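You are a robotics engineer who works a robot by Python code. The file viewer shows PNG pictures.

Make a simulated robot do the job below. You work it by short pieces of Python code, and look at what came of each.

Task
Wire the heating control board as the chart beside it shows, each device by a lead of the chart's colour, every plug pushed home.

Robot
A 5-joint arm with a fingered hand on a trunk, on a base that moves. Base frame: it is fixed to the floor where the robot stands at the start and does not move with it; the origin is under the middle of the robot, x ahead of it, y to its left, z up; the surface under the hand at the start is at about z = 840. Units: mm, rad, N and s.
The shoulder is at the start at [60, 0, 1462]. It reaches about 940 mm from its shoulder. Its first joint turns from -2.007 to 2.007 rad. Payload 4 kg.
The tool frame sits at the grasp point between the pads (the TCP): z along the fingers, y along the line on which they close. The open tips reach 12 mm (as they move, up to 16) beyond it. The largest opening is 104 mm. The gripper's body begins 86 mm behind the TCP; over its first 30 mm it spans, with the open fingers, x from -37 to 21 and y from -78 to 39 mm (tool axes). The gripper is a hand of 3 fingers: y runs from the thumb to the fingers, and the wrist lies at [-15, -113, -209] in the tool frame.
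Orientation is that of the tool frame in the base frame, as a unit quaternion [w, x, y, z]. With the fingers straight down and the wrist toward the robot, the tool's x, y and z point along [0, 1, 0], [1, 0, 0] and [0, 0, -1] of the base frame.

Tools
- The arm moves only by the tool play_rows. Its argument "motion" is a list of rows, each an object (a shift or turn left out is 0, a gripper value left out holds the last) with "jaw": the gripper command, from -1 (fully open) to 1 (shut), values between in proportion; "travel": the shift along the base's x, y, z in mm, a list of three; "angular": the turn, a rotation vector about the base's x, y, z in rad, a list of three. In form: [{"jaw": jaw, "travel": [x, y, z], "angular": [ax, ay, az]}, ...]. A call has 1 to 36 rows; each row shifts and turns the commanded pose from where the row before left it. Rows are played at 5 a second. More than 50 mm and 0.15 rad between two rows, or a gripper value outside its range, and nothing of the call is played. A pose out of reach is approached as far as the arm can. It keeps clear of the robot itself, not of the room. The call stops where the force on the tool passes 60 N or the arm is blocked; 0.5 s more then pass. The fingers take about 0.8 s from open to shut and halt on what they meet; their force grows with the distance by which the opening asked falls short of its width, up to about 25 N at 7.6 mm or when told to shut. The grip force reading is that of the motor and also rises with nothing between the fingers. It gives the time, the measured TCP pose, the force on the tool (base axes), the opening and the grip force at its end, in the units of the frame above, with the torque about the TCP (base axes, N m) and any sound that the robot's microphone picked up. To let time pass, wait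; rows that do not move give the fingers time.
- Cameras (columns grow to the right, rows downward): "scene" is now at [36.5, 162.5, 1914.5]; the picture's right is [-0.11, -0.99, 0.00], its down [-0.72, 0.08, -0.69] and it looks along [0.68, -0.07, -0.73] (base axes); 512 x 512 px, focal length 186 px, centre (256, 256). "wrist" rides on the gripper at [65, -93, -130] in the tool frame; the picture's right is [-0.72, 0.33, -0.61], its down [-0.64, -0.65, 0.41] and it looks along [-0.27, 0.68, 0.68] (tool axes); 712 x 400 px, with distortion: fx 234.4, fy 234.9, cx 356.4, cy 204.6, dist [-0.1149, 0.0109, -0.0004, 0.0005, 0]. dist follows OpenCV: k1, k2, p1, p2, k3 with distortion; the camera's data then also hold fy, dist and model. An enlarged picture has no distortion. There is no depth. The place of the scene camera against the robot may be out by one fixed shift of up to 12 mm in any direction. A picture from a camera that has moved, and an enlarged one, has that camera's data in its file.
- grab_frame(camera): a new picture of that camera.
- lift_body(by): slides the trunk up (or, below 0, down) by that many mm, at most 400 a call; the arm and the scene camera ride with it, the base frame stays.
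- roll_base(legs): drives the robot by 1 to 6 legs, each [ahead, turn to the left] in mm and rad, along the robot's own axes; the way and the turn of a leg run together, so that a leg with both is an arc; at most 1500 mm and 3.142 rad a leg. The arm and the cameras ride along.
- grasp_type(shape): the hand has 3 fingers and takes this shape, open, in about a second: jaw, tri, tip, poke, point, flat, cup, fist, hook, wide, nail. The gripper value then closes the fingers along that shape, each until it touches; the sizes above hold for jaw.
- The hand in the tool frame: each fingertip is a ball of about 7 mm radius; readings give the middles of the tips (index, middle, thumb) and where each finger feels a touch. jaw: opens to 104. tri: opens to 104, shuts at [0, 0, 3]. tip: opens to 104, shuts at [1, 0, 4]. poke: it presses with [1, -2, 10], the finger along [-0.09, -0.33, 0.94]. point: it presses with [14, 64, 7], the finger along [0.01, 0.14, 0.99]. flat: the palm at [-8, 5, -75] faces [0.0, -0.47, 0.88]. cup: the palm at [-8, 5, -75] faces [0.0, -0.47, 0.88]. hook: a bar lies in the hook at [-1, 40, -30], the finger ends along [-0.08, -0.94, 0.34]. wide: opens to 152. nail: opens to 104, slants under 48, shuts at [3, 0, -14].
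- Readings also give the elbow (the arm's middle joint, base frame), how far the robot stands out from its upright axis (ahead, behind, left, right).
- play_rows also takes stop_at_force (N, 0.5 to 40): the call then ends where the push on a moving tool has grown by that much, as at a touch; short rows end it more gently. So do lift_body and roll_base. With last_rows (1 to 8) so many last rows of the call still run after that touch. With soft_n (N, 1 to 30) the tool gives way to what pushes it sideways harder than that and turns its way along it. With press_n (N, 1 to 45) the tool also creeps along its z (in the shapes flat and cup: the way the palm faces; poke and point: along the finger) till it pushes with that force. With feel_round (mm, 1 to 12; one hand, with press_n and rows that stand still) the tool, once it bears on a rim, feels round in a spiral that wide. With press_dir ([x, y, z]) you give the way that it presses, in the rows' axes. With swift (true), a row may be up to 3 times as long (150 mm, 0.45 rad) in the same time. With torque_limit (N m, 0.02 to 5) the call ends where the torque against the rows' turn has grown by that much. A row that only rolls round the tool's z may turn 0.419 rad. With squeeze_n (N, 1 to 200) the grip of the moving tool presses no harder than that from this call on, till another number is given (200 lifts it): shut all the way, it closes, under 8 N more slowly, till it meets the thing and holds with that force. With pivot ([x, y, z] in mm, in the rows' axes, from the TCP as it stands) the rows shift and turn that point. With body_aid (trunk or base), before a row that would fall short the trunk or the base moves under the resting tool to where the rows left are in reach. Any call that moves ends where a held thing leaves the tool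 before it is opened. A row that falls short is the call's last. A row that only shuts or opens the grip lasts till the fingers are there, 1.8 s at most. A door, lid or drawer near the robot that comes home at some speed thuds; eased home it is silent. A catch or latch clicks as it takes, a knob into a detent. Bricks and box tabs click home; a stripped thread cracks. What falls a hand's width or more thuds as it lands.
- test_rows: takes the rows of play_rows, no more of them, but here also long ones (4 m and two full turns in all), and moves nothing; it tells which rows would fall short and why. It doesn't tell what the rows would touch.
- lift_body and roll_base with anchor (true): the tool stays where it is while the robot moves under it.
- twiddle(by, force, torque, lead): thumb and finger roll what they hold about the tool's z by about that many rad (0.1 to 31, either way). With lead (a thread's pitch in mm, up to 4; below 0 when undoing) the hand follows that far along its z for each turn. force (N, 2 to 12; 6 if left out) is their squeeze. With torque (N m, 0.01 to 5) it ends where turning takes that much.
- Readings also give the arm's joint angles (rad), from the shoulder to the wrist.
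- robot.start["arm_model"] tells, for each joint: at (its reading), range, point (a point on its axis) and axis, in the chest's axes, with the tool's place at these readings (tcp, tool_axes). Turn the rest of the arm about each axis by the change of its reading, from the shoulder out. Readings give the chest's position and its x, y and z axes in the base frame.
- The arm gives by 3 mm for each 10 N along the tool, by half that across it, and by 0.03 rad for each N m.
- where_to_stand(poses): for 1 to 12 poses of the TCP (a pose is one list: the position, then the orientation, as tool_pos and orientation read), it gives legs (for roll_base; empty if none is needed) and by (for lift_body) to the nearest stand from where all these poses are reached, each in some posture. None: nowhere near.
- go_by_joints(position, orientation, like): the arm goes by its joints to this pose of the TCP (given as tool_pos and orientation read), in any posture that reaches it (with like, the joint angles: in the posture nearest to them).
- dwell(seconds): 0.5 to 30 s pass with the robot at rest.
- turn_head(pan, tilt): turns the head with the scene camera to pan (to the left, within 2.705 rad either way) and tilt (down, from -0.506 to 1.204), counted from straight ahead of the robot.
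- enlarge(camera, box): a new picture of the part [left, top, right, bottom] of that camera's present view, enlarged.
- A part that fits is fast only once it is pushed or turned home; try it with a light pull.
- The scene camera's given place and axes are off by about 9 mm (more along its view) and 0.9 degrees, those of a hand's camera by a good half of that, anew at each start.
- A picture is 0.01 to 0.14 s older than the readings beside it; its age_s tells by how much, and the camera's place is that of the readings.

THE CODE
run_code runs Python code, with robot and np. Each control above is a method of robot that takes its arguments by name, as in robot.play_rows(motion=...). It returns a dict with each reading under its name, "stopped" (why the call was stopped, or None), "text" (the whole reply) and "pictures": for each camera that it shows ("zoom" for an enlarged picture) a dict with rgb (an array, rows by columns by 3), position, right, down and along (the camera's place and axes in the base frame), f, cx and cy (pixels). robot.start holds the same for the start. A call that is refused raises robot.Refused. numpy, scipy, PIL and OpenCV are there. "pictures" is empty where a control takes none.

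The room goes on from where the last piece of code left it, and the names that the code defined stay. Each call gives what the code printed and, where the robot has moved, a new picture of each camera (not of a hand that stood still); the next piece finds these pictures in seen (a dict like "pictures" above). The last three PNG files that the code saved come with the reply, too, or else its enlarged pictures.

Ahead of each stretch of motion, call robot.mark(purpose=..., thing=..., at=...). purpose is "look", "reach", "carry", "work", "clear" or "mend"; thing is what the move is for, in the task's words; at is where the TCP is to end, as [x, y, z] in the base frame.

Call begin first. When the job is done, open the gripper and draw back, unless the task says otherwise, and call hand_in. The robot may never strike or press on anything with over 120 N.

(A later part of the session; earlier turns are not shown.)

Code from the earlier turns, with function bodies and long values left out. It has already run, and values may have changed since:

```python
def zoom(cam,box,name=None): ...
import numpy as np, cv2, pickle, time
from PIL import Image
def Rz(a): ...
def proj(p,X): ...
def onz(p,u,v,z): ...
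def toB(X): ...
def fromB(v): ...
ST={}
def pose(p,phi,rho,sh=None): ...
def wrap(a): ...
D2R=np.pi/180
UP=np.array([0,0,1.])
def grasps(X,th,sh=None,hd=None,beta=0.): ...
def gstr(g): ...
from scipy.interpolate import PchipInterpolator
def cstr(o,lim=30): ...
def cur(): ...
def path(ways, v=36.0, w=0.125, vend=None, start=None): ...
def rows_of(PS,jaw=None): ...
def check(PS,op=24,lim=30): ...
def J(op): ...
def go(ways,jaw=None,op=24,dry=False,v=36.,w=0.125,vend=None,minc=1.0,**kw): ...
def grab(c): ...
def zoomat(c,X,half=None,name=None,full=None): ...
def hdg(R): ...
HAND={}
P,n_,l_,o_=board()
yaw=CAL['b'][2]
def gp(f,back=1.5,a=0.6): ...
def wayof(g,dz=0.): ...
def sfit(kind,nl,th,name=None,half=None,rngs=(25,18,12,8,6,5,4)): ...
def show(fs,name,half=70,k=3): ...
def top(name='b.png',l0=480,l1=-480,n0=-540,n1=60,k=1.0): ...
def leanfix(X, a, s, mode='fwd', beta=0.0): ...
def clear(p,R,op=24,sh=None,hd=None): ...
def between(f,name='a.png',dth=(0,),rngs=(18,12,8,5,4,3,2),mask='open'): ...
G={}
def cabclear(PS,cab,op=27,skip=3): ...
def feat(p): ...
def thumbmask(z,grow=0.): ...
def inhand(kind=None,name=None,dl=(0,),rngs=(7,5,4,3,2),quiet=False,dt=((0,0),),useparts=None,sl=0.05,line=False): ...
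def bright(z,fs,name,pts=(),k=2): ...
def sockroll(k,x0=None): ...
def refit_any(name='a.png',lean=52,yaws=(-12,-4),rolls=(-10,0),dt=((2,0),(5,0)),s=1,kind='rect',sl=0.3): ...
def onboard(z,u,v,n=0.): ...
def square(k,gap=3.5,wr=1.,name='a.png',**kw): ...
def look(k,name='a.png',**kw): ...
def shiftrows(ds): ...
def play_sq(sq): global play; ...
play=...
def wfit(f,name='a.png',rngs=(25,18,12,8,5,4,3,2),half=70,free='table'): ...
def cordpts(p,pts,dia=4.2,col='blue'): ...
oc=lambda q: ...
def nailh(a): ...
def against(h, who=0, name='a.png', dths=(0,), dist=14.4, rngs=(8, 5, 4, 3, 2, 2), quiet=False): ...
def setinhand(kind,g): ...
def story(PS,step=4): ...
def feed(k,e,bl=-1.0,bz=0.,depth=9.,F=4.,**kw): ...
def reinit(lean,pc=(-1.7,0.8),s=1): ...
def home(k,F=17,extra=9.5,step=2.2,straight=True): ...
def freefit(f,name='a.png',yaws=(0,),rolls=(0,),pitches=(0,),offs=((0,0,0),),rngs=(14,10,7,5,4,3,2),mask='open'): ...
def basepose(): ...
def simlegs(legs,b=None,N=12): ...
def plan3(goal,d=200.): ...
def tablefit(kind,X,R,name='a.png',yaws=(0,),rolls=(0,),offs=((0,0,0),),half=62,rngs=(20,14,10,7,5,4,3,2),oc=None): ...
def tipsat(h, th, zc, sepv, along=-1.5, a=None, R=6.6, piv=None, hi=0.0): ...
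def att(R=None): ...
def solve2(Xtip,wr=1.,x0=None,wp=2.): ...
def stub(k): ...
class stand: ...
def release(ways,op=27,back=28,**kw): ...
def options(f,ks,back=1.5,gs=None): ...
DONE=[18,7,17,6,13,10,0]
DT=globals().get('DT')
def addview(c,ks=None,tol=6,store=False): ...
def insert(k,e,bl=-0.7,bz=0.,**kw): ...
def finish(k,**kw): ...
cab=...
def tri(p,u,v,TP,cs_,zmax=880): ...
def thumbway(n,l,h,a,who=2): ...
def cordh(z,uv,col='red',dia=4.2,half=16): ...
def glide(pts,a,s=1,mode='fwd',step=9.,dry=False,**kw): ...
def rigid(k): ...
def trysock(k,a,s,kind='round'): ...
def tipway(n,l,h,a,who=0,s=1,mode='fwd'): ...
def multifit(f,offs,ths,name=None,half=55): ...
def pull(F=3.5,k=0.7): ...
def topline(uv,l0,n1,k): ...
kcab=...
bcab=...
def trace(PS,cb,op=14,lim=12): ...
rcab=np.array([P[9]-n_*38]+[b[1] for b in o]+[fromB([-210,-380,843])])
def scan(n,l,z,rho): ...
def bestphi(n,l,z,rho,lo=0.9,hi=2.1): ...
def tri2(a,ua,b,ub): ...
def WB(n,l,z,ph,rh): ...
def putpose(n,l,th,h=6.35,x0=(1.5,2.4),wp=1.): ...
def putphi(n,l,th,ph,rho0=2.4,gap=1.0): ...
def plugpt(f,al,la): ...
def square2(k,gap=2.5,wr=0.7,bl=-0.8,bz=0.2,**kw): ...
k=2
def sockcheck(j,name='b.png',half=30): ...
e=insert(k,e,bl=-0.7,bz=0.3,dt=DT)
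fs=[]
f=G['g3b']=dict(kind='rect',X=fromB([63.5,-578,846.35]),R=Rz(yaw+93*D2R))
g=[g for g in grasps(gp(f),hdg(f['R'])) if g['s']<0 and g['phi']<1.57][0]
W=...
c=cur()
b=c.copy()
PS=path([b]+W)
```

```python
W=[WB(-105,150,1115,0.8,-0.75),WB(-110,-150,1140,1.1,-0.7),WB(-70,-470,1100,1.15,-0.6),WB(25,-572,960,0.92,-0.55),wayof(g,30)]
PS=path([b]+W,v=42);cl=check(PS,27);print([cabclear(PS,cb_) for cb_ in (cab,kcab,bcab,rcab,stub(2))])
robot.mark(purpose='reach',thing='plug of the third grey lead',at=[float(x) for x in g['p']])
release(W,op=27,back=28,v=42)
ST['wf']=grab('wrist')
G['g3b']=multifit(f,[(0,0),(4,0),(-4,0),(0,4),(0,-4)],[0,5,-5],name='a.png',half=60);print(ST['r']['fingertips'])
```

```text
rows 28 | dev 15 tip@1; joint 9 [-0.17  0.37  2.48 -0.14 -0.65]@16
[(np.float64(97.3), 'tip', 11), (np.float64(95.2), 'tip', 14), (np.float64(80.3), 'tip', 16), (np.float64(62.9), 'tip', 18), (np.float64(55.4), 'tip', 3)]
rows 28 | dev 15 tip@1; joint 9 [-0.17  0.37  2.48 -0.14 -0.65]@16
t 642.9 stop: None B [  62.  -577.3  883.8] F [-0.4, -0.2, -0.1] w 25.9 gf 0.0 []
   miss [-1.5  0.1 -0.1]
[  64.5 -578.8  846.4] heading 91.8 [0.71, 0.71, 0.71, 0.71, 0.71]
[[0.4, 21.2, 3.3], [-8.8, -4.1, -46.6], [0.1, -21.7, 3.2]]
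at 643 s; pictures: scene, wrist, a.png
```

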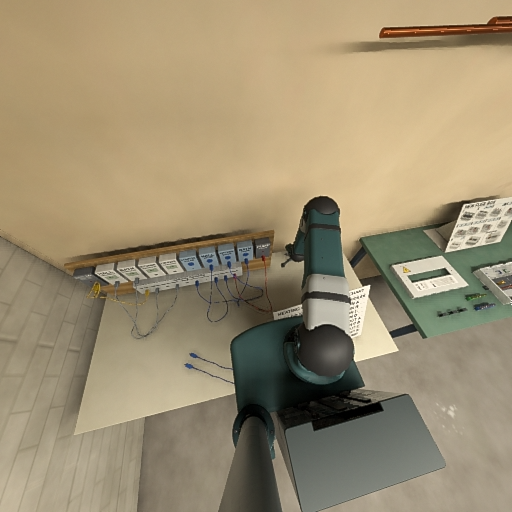

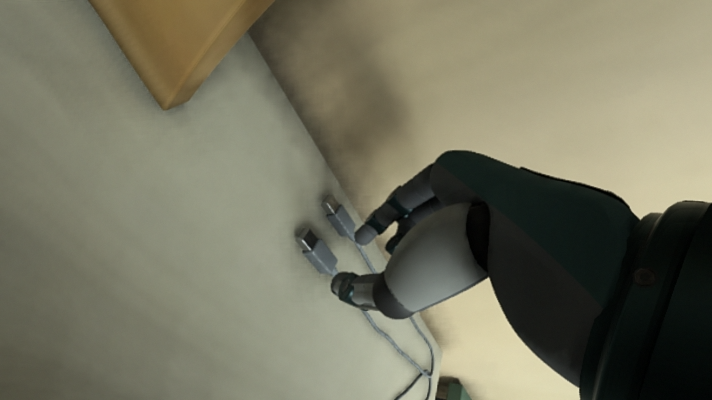

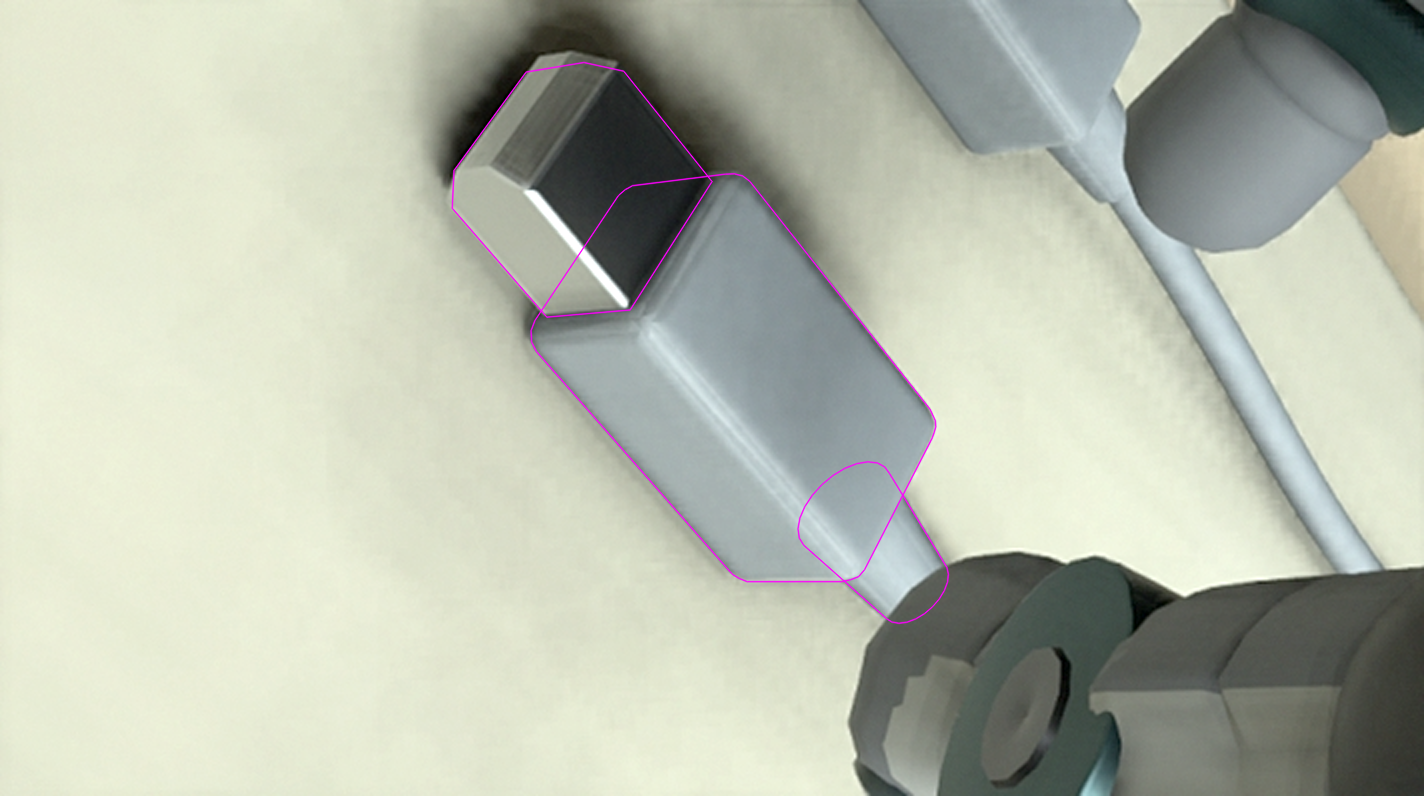

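```python
f=G['g3b'];g=[g for g in grasps(gp(f,1.0),hdg(f['R'])) if g['s']<0 and g['phi']<1.57][0];print(gstr(g))
go([wayof(g,12),wayof(g,2.0)],op=27,v=16,vend=3)
ST['wf']=grab('wrist');h=between(f,name='b.png')
t=HAND['t']
if abs((ST['R'].T@(h['X']-ST['p']))[1])<3:
    r=play([{'travel':[0,0,-1.5]}]*6,stop_at_force=2.0)
    r=play([{'jaw':1.0},{},{}],squeeze_n=200);print(r['fingertips'])
    HAND['kind']='rect';reinit(np.degrees(g['a']),(-1.,1.2),-1);ST['wf']=grab('wrist');inhand(dt=DT,dl=(-6,0,6));bright(HAND['z'],[HAND['f']],'a.png')
```

```text
(R fwd a=-17 m=0.97)
rows 4 | tips 5 tip@4; table 22 idx@4
t 644.0 stop: None B [  64.9 -579.3  855.3] F [-0.2, -0.3, -0.3] w 25.9 gf 0.1 []
   miss [ 0.5 -0.5 -0.9] [-1.  3.  6.]
between: t [ 2.6 -0.3  8.7] along 1.0 yaw 0.4 heading 91.8 scores [0.69]
t 645.4 stop: stopped in row 4: the force on the tool changed by as much as was asked; the commanded pose now lies on the row's line, as far along as the tool got B [  65.1 -577.8  852.9] F [-0.2, -0.2, 0.2] w 30.1 gf 0.1 []
t 647.3 stop: None B [  65.6 -578.4  852.6] F [-0.3, 0.1, 0.0] w 8.4 gf 10.6 ['mean force: [0.14, -0.06, 0.67]', 'touch: [[1.5, 8.3, 5.5], -, [0.1, -7.7, 2.6]]']
[[1.2, 11.8, 5.0], [-9.8, -3.5, -56.0], [0.1, -13.0, 3.1]]
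inhand t [ 2.2 -0.5  4.7] pinch at [-1.2  1.1] lean -18.3 yaw -1.5 roll 5.3 off line 0.5 -0.3 sep 24.9 scores [0.64, 0.64, 0.53, 0.31, 0.64, 0.64, 0.54, 0.53, 0.64, 0.62, 0.6, 0.32, 0.53, 0.64, 0.27]
at 647 s; pictures: scene, wrist, b.png, a.png
```

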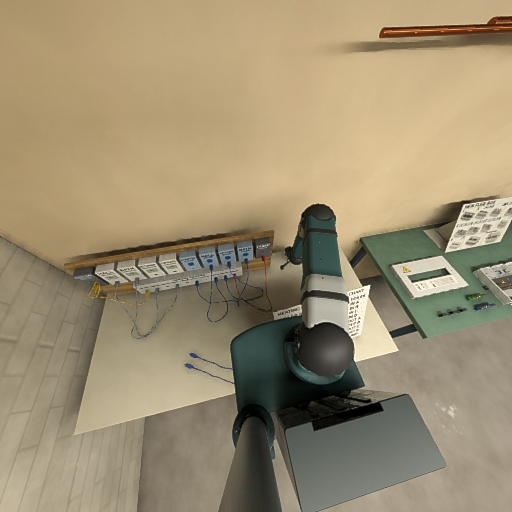

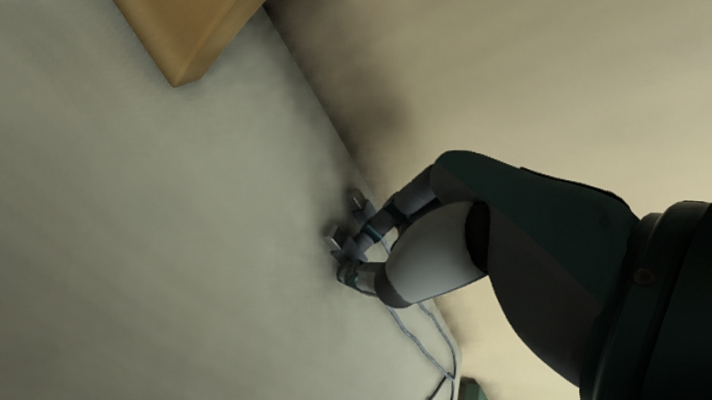

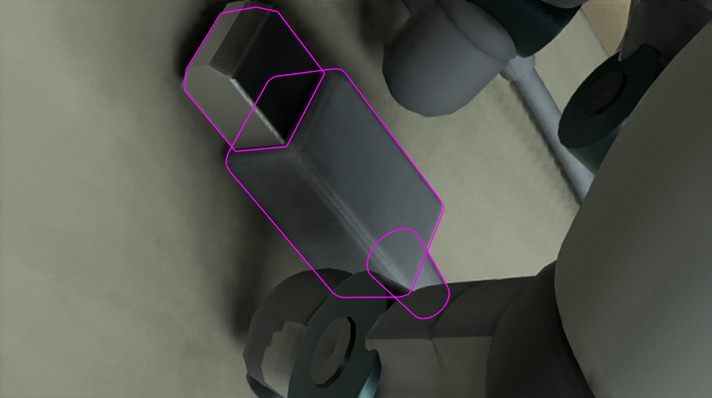

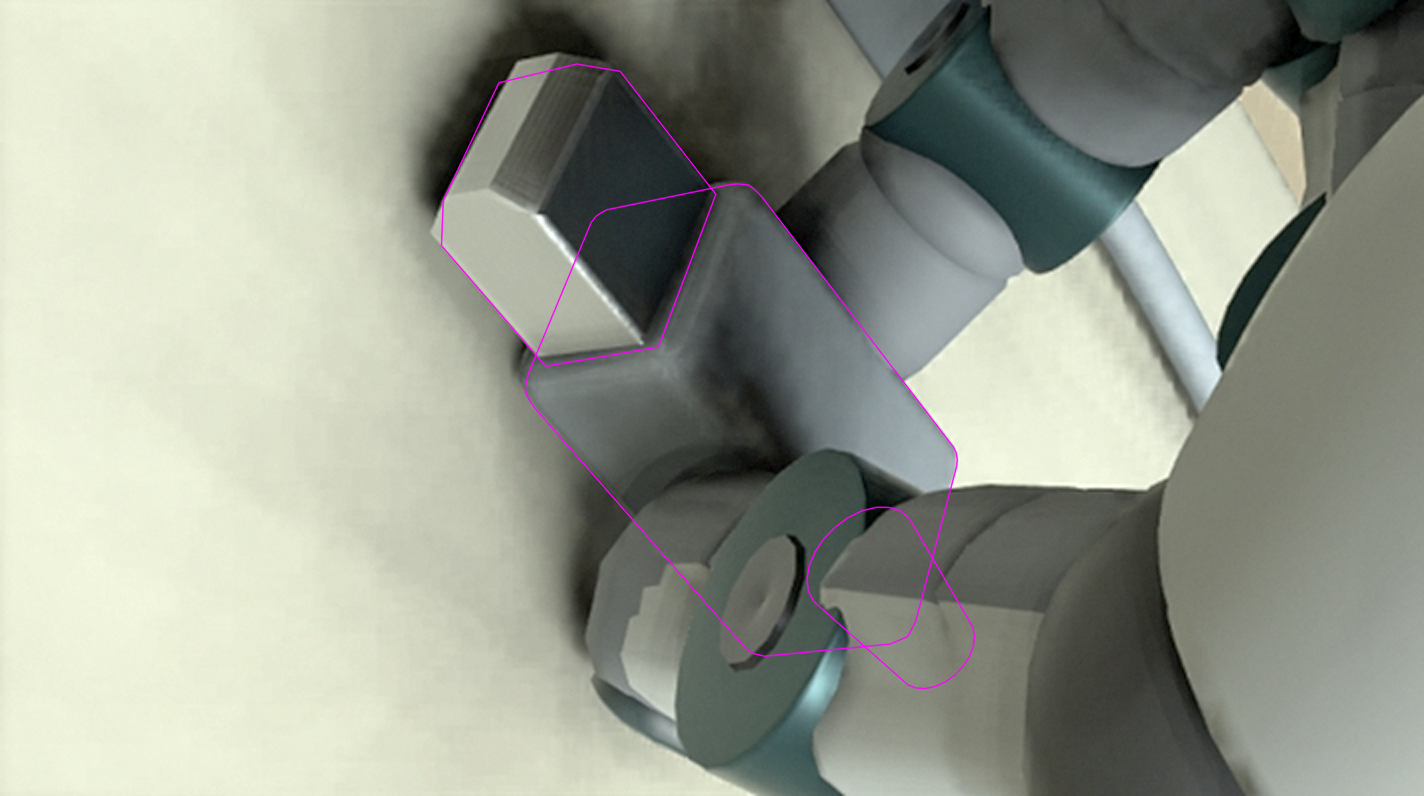

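```python
W=[cur()+np.r_[UP*40-n_*3,0,0],WB(45,-590,1080,1.0,-0.5),WB(35,-590,1280,1.15,-0.5),WB(30,-575,1400,1.25,-0.5)]
robot.mark(purpose='carry',thing='third grey lead: lift it clear',at=[float(x) for x in fromB([25,-565,1550])])
go(W,op=14,v=32,vend=12)
ST['wf']=grab('wrist');zoomat('scene',fromB([60,-700,900]),half=60,name='b.png')
```

```text
rows 20 | tips 16 tip@1
t 651.8 stop: None B [  29.7 -575.5 1399.9] F [0.0, -0.5, -0.9] w 8.6 gf 11.2 ['touch: [[1.9, 7.8, 3.7], -, [0.3, -6.5, 3.1]]']
   miss [ 0.2 -0.6 -0.3] [ 3. -4. -6.]
at 652 s; pictures: scene, wrist, b.png
```

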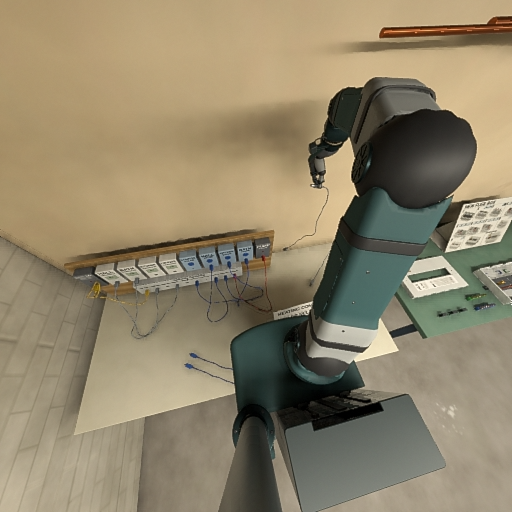

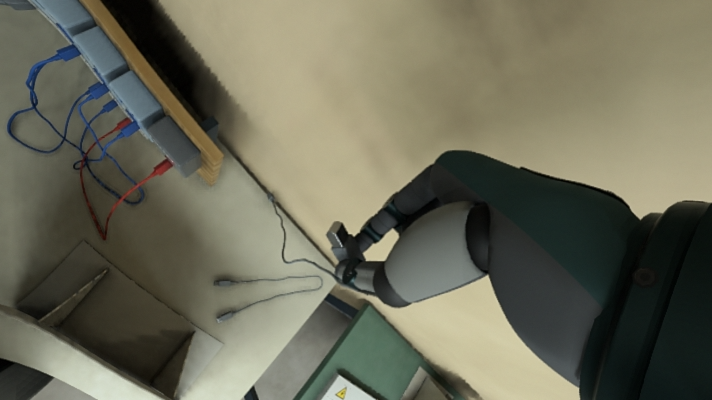

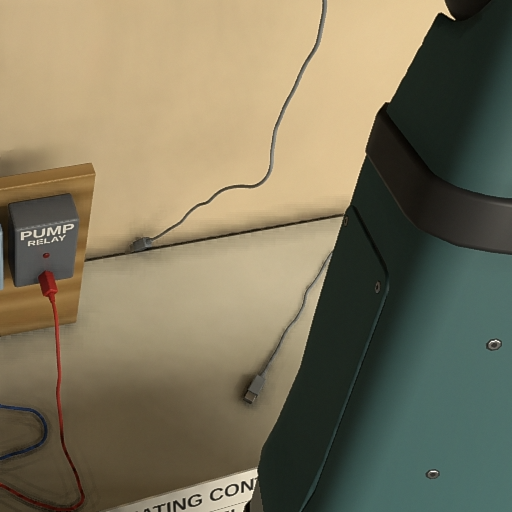

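```python
a=zoom('wrist',[272-40,197-22,272+40,197+22],'a.png');b=zoom('scene',[287-20,249-20,287+20,249+20],'b.png')
print(np.round(toB(tri2(a,(356,200),b,(256,256))[0])))
```

```text
[ 134. -565.  868.]
at 655 s; pictures: a.png, b.png
```

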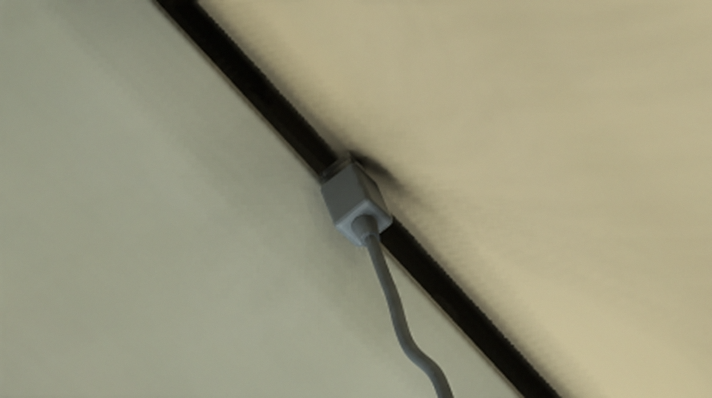

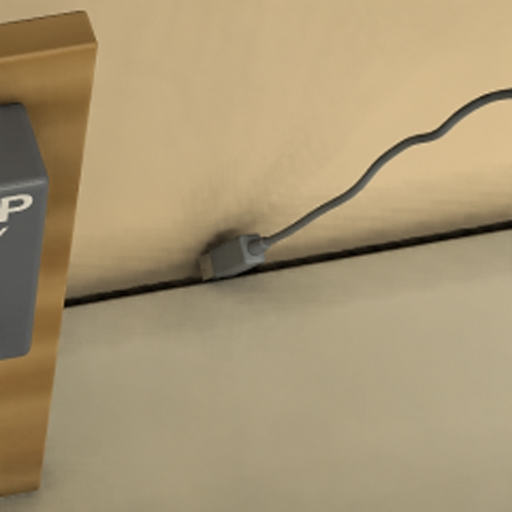

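```python
W=[WB(-30,-555,1405,1.33,-0.52),WB(-105,-515,1422,1.5,-0.55),WB(-125,-500,1450,1.55,-0.55)]
go(W,op=14,v=16,vend=5)
ST['wf']=grab('wrist');zoomat('wrist',fromB([-100,-545,870]),half=50,name='a.png',full=ST['wf'])
```

```text
rows 14 | joint 28 [ 0.31 -0.03  1.81  1.34 -0.55]@14
t 658.5 stop: None B [-126.1 -499.  1449.8] F [-0.7, -0.8, -0.3] w 8.6 gf 11.6 ['touch: [[1.3, 7.4, 3.5], -, [1.4, -7.8, 2.6]]']
   miss [-1.1  0.3  0.9] [ 2. -1.  2.]
at 659 s; pictures: scene, wrist, a.png
```

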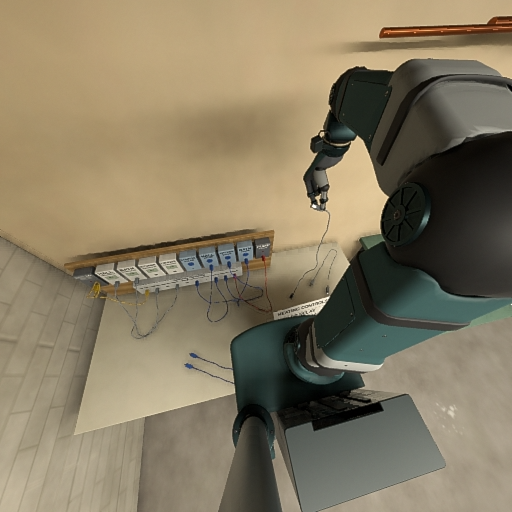

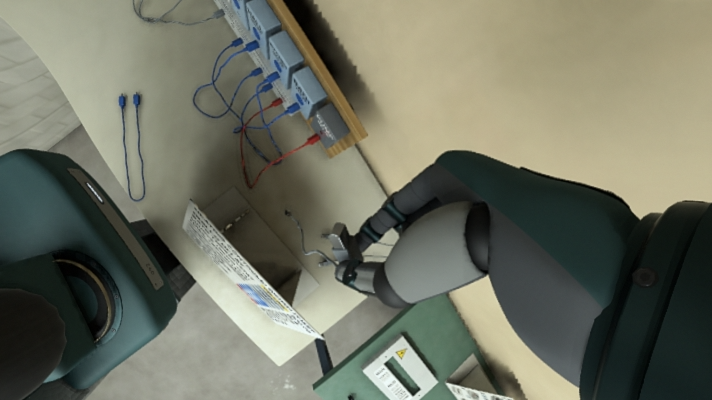

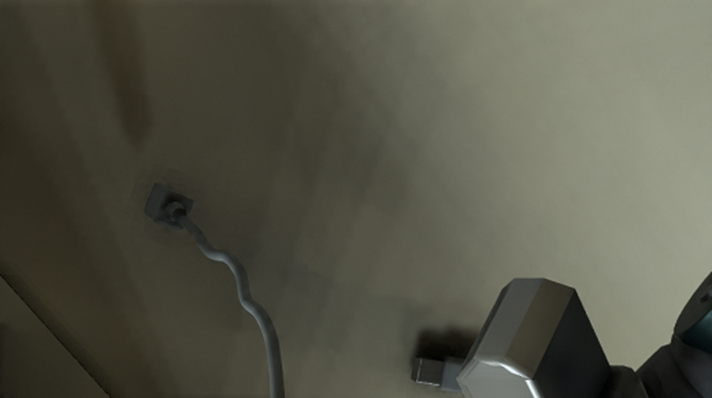

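```python
S_=[]
for i in range(16):
    r=robot.enlarge(camera='wrist',box=[315-55,215-31,315+55,215+31]);S_.append((r.get('time_s'),r['pictures']['zoom']))
print([(t,z['age_s']) for t,z in S_]);print(r.keys())
ims=[cv2.resize(np.clip(z['rgb']*1.8,0,255).astype(np.uint8),(356,200)) for t,z in S_]
Image.fromarray(np.vstack([np.hstack(ims[i*4:i*4+4]) for i in range(4)])).save('a.png')
```

```text
[(None, 0.027), (None, 0.02), (None, 0.046), (None, 0.03), (None, 0.023), (None, 0.026), (None, 0.046), (None, 0.039), (None, 0.032), (None, 0.046), (None, 0.039), (None, 0.019), (None, 0.035), (None, 0.038), (None, 0.042), (None, 0.015)]
dict_keys(['stopped', 'text', '6.28 times; it has an f, cx and cy of its own', 'pictures'])
at 663 s; pictures: a.png
```

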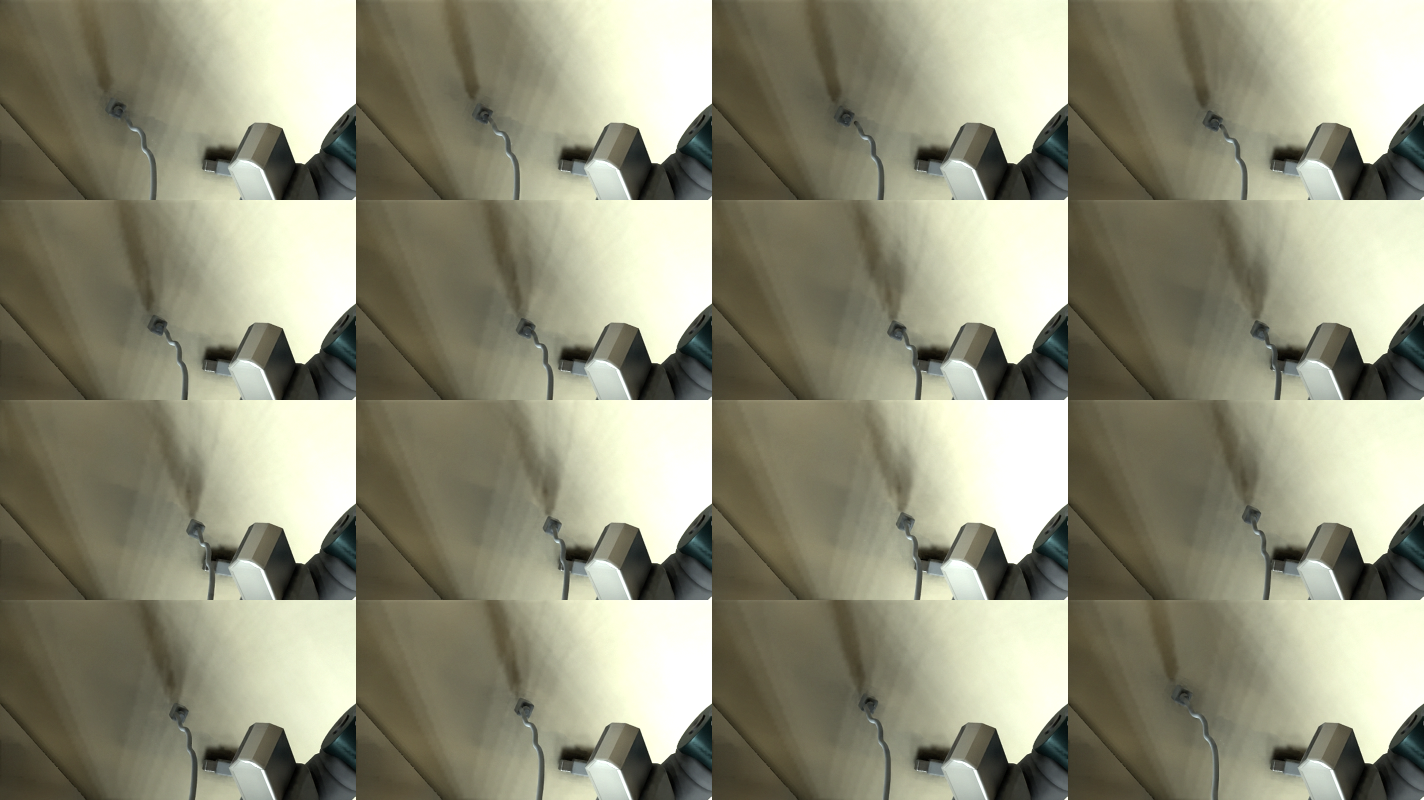

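```python
def shaped(ways,v=38.,w=0.125,N=7,start=None):
    Wp=np.array([cur() if start is None else start]+[np.array(x,float) for x in ways]);sc=np.array([1,1,1,v/w,v/w]);d=np.linalg.norm(np.diff(Wp*sc,axis=0),axis=1);t=np.r_[0,np.cumsum(d)]
    Q=PchipInterpolator(t,Wp)(np.linspace(0,t[-1],400));s=np.r_[0,np.cumsum(np.linalg.norm(np.diff(Q*sc,axis=0),axis=1))];n=int(np.ceil(s[-1]/v))
    Qi=np.array([np.interp(np.linspace(0,s[-1],n+1),s,Q[:,j]) for j in range(5)]).T
    Qp=np.vstack([[Qi[0]]*N,Qi,[Qi[-1]]*N]);ker=np.convolve(np.ones(N)/N,[.5,.5])
    Qs=np.array([np.convolve(Qp[:,j],ker,'valid') for j in range(5)]).T
    return [(q[:3],pose(q[:3],q[3],q[4])) for q in Qs]
W=[WB(-150,-470,1555,1.62,-0.56),WB(-188,-350,1552,1.76,-0.6),WB(-210,-180,1530,1.87,-0.62),WB(-245,-10,1515,1.7,-0.65),WB(-285,165,1492,1.45,-0.7)]
PS=shaped(W,v=34);cl=check(PS,14);story(PS,4);print(max(np.linalg.norm(r['travel']) for r in rows_of(PS)),max(np.linalg.norm(r['angular']) for r in rows_of(PS)))
```

```text
rows 31 | joint 15 [-1.29  0.71  0.64  1.67 -0.7 ]@31; head 18 fore@18
[-126. -500. 1451.] hd 94 pitch 15 roll 42
[-133. -492. 1486.] hd 95 pitch 15 roll 43
[-161. -434. 1542.] hd 104 pitch 17 roll 48
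[-191. -317. 1547.] hd 127 pitch 20 roll 55
[-210. -189. 1532.] hd 151 pitch 22 roll 58
[-234.  -62. 1519.] hd 171 pitch 20 roll 54
[-261.   60. 1506.] hd -174 pitch 16 roll 45
[-280.  146. 1495.] hd -166 pitch 13 roll 39
32.80063704778015 0.1275777952202864
at 663 s; pictures: none, as the robot has not moved
```

```python
robot.mark(purpose='carry',thing='third grey lead: lay it down in front of the board',at=[float(x) for x in fromB([-290,215,860])])
r=play(rows_of(PS));print(np.round(ST['p']-PS[-1][0],1))
ST['wf']=grab('wrist');u=proj(ST['wf'],fromB([-240,178,910]));S_=[]
for i in range(12):
    S_.append(zoom('wrist',[float(u[0]-45),float(u[1]-25),float(u[0]+45),float(u[1]+25)]));time.sleep(0.05)
ims=[cv2.resize(z['rgb'],(356,200)) for z in S_]
Image.fromarray(np.vstack([np.hstack(ims[i*4:i*4+4]) for i in range(3)])).save('a.png')
```

```text
t 670.4 stop: None B [-284.4  164.1 1490. ] F [-0.2, 0.9, 0.1] w 8.7 gf 10.9 ['touch: [[1.2, 7.2, 3.7], -, [-0.1, -7.6, 3.6]]']
[ 0.6 -0.8 -1.2]
at 672 s; pictures: scene, wrist, a.png
```

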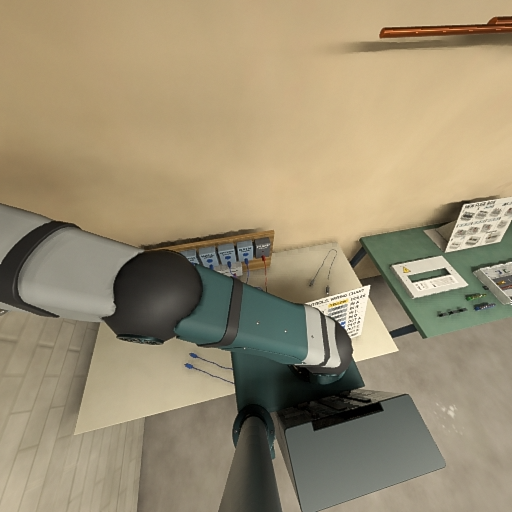

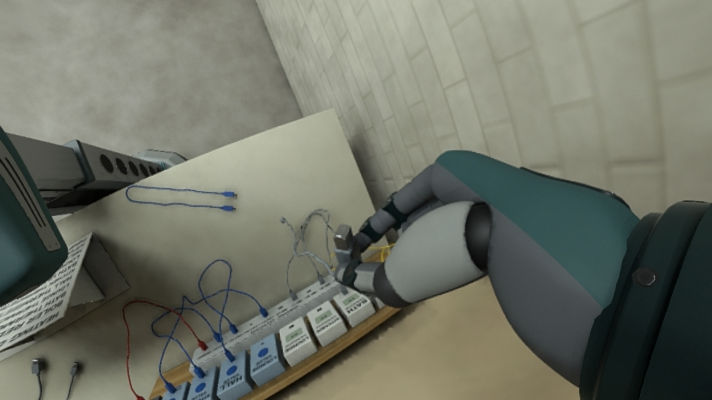

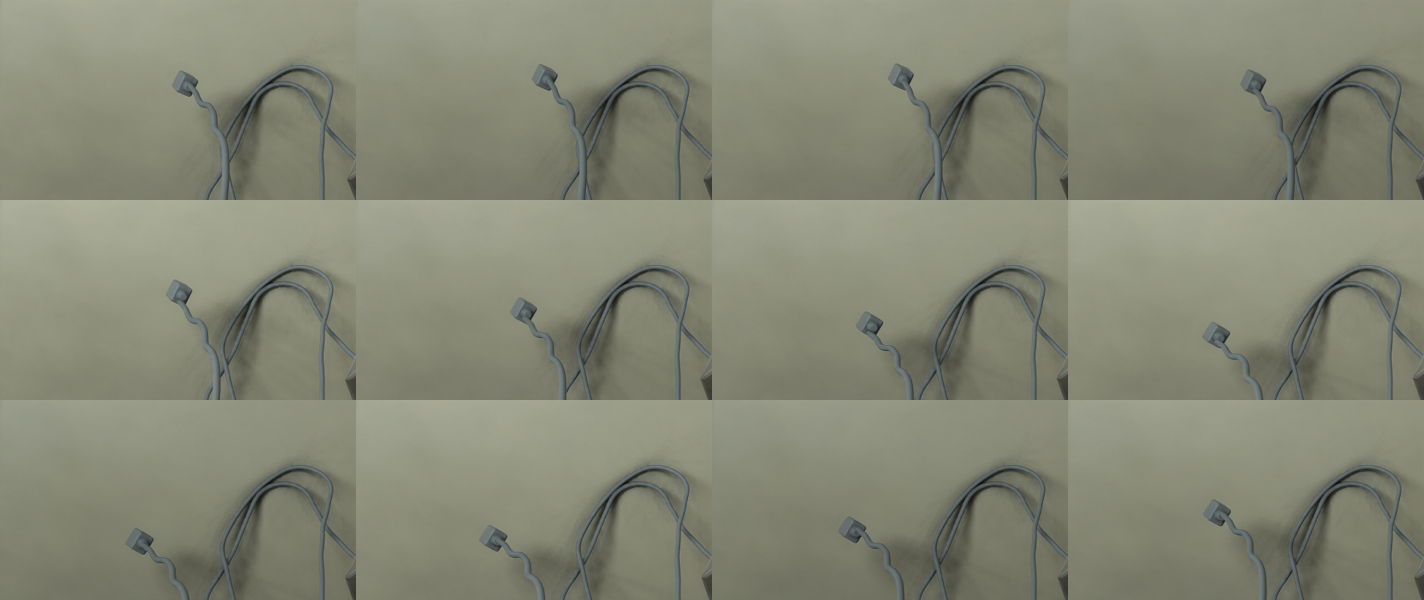

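```python
print([np.round(toB(onz(S_[0],u*2,v*2,915))) for u,v in [(189,77),(136,139),(165,108)]])
W=[WB(-322,160,1455,1.48,-0.7),WB(-372,142,1420,1.52,-0.7),WB(-415,122,1362,1.58,-0.65)]
go(W,op=14,v=15,vend=8)
ST['wf']=grab('wrist');z=zoomat('wrist',fromB([-320,130,850]),half=60,name='a.png',full=ST['wf'])
```

```text
[array([-254.,  190.,  915.]), array([-228.,  133.,  915.]), array([-240.,  163.,  915.])]
rows 15 | joint 19 [-1.3   0.69  0.69  1.65 -0.71]@1; post 22 upper@15
t 678.6 stop: None B [-415.4  123.1 1362.8] F [0.3, -1.3, -0.2] w 8.6 gf 11.5 ['touch: [[1.4, 6.6, 3.8], -, [0.9, -8.0, 2.9]]']
   miss [-0.2  0.9  0.5] [ 5.  0. -1.]
at 679 s; pictures: scene, wrist, a.png
```

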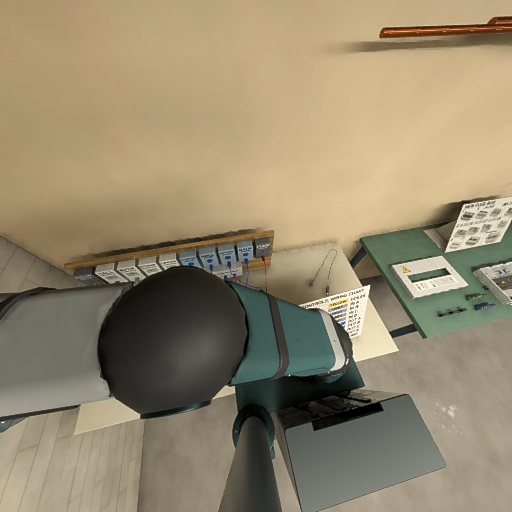

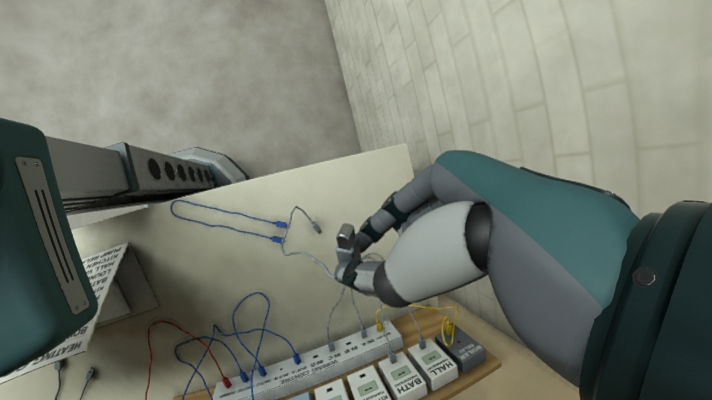

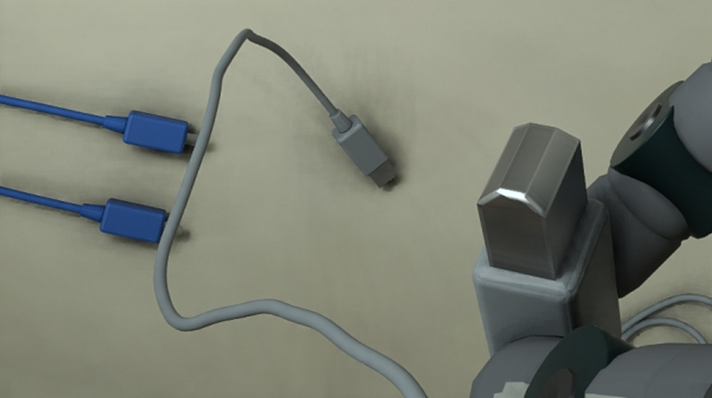

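```python
X=onz(z,362,150,848);t_=onz(z,388,185,846.35)-onz(z,338,117,850)
G['g3a']=tablefit('rect',X,Rz(np.arctan2(t_[1],t_[0])),rolls=(0,90),half=50,rngs=(8,6,4,3,2))
xput=putphi(-290,195,22,1.72)
W=[WB(-434,125,1300,1.64,-0.4),WB(-436,140,1220,1.7,0.15),WB(-436,180,1140,1.66,0.65),WB(-424,222,1045,1.56,1.25),WB(-380,228,950,1.55,1.9),WB(-318,205,888,1.66,2.35)]
PS=go(W,op=14,v=24,dry=True);story(PS,3)
```

```text
[0.6, 0.58] at [-342.2  134.8  849.4] hd 23.5 pitch -11.1 roll -0.4
put [-290.   191.6  858.7] [1.72 2.3 ] pitch 10 roll 37 low 0.8 tip -1.7 D 667
rows 30 | tips 30 tip@30; post 18 upper@4
[-415.  123. 1363.] hd -156 pitch 16 roll 44
[-432.  125. 1315.] hd -166 pitch 16 roll 47
[-436.  130. 1259.] hd 173 pitch 15 roll 50
[-436.  143. 1212.] hd 152 pitch 13 roll 50
[-437.  172. 1155.] hd 132 pitch 12 roll 48
[-432.  201. 1100.] hd 112 pitch 13 roll 45
[-424.  222. 1046.] hd 92 pitch 16 roll 43
[-407.  228.  995.] hd 71 pitch 16 roll 44
[-379.  228.  948.] hd 50 pitch 16 roll 44
[-342.  216.  907.] hd 31 pitch 14 roll 42
[-318.  205.  888.] hd 22 pitch 12 roll 39
at 681 s; pictures: a.png
```

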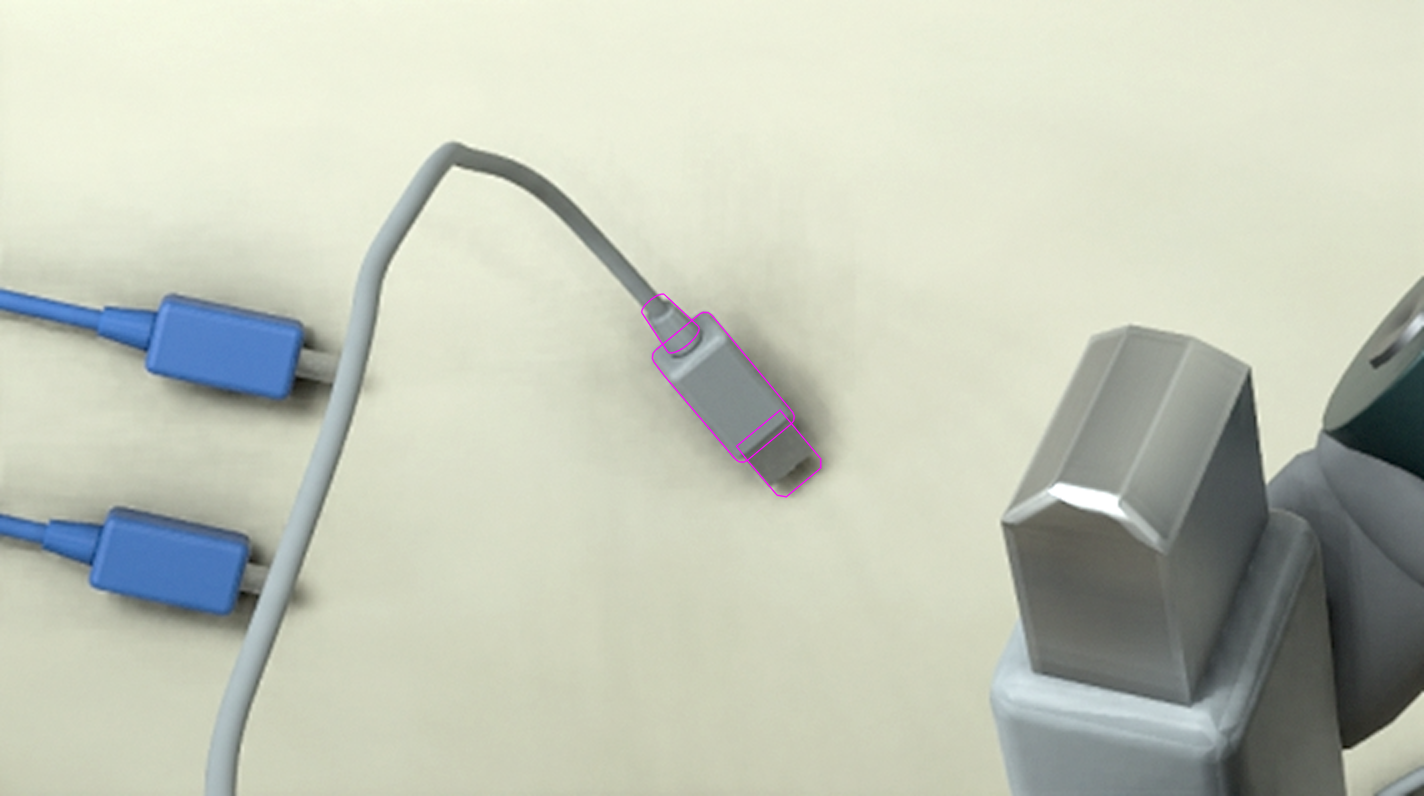

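```python
W=[WB(-434,122,1300,1.64,-0.4),WB(-436,130,1220,1.7,0.1),WB(-434,165,1140,1.66,0.6),WB(-418,200,1045,1.56,1.2),WB(-372,208,950,1.55,1.85),WB(-312,200,890,1.68,2.25)]
go(W,op=14,v=24,vend=8)
ST['wf']=grab('wrist');z=zoomat('wrist',fromB([-320,150,850]),half=130,name='b.png',full=ST['wf'])
```

```text
rows 29 | post 18 upper@4
t 687.5 stop: None B [-311.   199.7  888.9] F [-0.1, 0.2, 0.5] w 9.5 gf 10.9 ['touch: [[0.7, 6.8, 3.6], -, [0.2, -7.9, 2.2]]']
   miss [ 0.8 -0.3 -1. ] [ 9. -1. -4.]
at 688 s; pictures: scene, wrist, b.png
```

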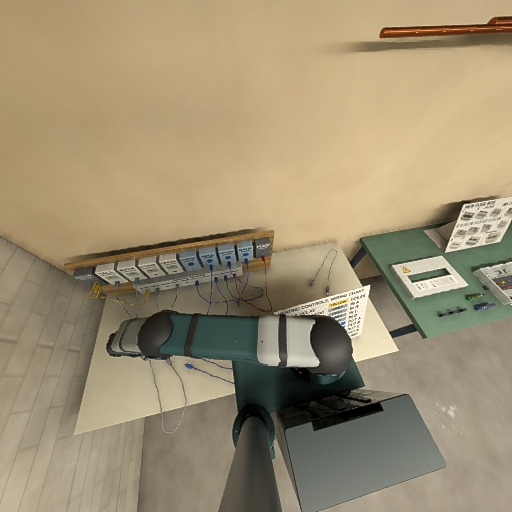

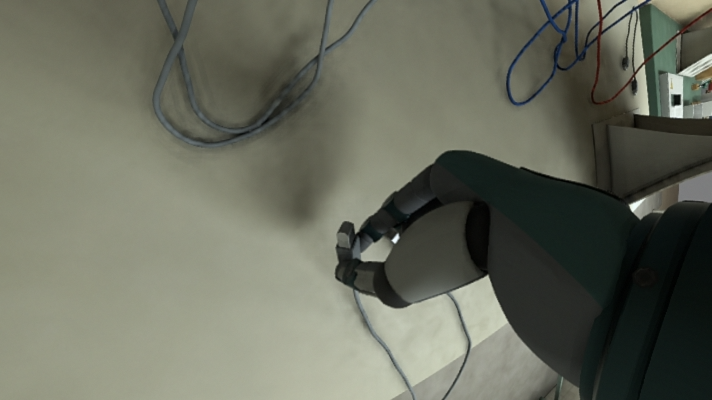

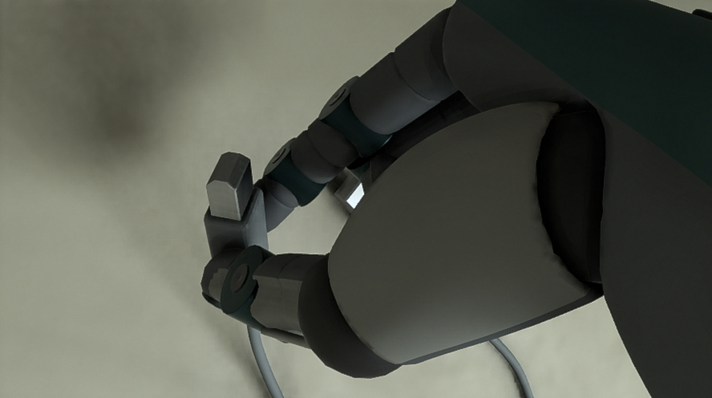

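```python
print(np.round(toB(onz(z,345,185,847))),[np.round(toB(onz(ST['wf'],u,v,843))) for u,v in [(155,100),(170,133),(205,146),(260,130),(310,90),(450,295),(468,345),(365,322),(390,352)]])
im=top('b.png',l0=330,l1=-100,n0=-600,n1=-200,k=2.0)
```

```text
[-320.  147.  847.] [array([-173.,  309.,  843.]), array([-198.,  303.,  843.]), array([-212.,  282.,  843.]), array([-207.,  240.,  843.]), array([-181.,  194.,  843.]), array([-416.,   83.,  843.]), array([-503.,   61.,  843.]), array([-399.,  191.,  843.]), array([-448.,  171.,  843.])]
at 688 s; pictures: b.png
```

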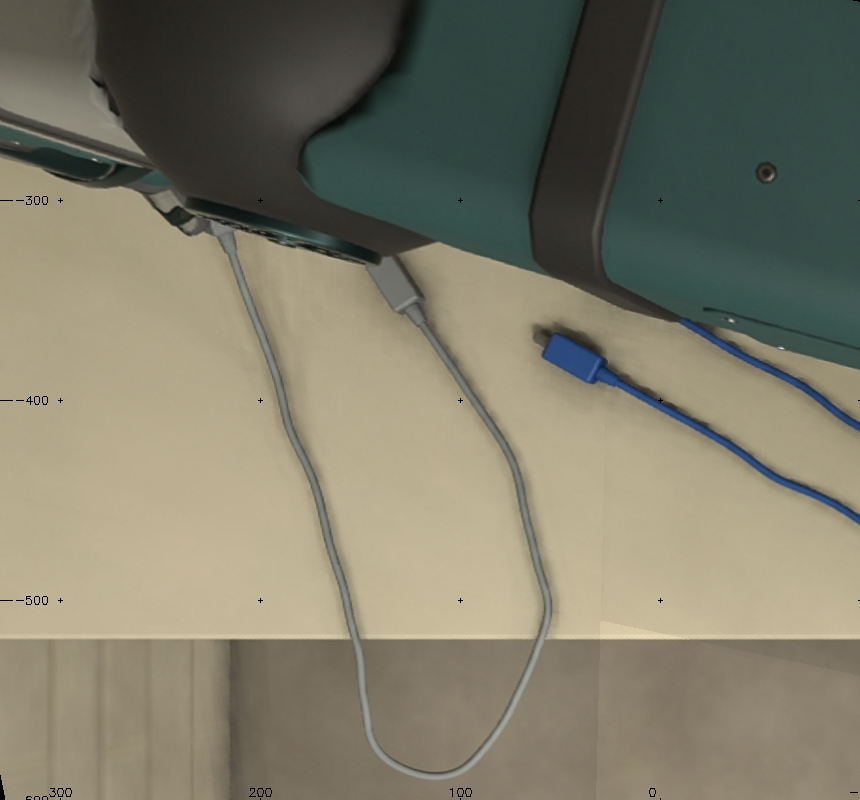

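```python
inhand(dt=DT,dl=(-6,0,6))
xput=putphi(-288,196,21,1.79)
go([xput+[0,0,1.0,0,0]],op=14,v=14,vend=3)
robot.mark(purpose='clear',thing='let go of the grey plug',at=[float(x) for x in ST['p']+UP*40])
rows=shiftrows([UP*2.5,UP*5]);rows[0]['jaw']=J(18);rows[1]['jaw']=J(23)
play(rows+[{}])
ST['wf']=grab('wrist');z=zoomat('wrist',ST['p'],half=100,name='b.png',full=ST['wf'])
```

```text
inhand t [ 0.4 -0.4  4.9] pinch at [1.  0.6] lean -29.5 yaw 3.0 roll 8.8 off line 0.1 -6.6 sep 25.0 scores [0.11, 0.08, 0.13, 0.17, 0.12, 0.11, 0.09, 0.14, 0.1, 0.1, 0.11, 0.13, 0.13, 0.12, 0.14]
put [-286.   194.   858.5] [1.79 2.14] pitch 13 roll 40 low -0.0 tip -1.4 D 689
rows 6 | tips 2 tip@6; table 13 idx@6; joint 10 [-1.26  1.72  0.55  1.09  2.14]@6
t 689.6 stop: None B [-285.9  192.8  861.2] F [-0.3, -0.2, -0.1] w 9.5 gf 11.5 ['touch: [[1.5, 7.3, 4.2], -, [1.6, -8.3, 2.8]]']
   miss [-0.2 -0.1  2. ] [ 2. -2. -6.]
t 690.6 stop: None B [-286.9  191.9  864.5] F [0.1, 0.8, -1.0] w 23.4 gf 0.0 []
at 691 s; pictures: scene, wrist, b.png
```

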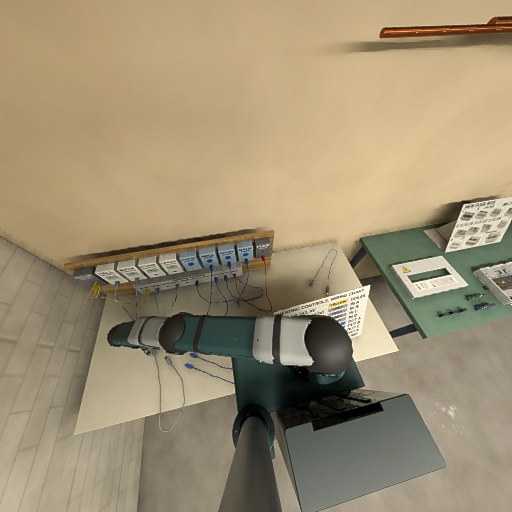

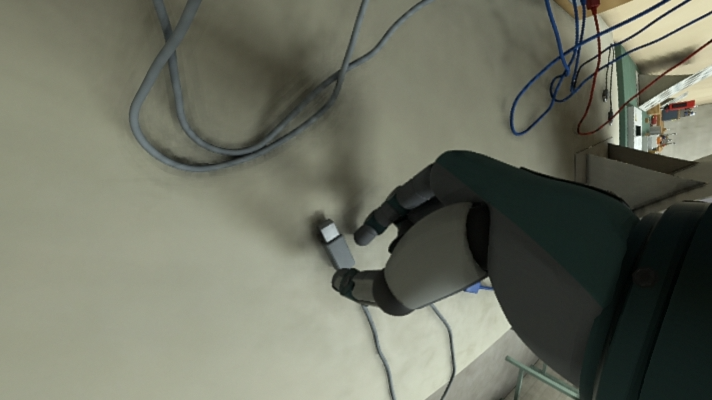

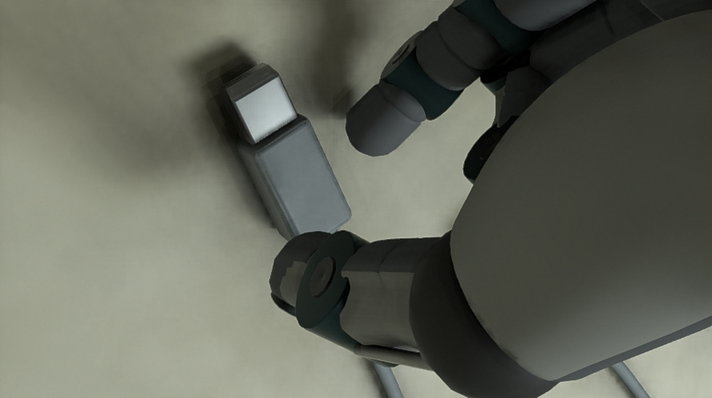

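```python
X=onz(z,298,182,850);t_=onz(z,252,80,849)-onz(z,318,225,851)
G['g3b']=multifit(dict(kind='rect',X=np.r_[X[:2],846.35],R=Rz(np.arctan2(t_[1],t_[0]))),[(0,0),(-3,0),(3,0),(0,3),(0,-3)],[0,-6,6],name='a.png',half=50)
h=tablefit('rect',G['g3b']['X'],G['g3b']['R'],rolls=(0,90),name='b.png',half=50,rngs=(8,6,4,3,2))
g=leanfix(gp(G['g3b']),38*D2R,1);print('want',np.degrees(wrap(g['th']-yaw)),g['phi'],g['rho'],g['D'],cstr(clear(g['p'],g['R'],27)))
```

```text
[-287.9  197.9  846.4] heading 16.5 [0.7, 0.7, 0.7, 0.7, 0.7]
[0.7, 0.64] at [-287.3  198.4  847.5] hd 16.9 pitch 1.7 roll -1.5
want 25.33161278305189 0.6807364804335746 -0.9146117650525267 568.3731886181237 tips 3 tip; table 15 idx
at 691 s; pictures: a.png, b.png
```

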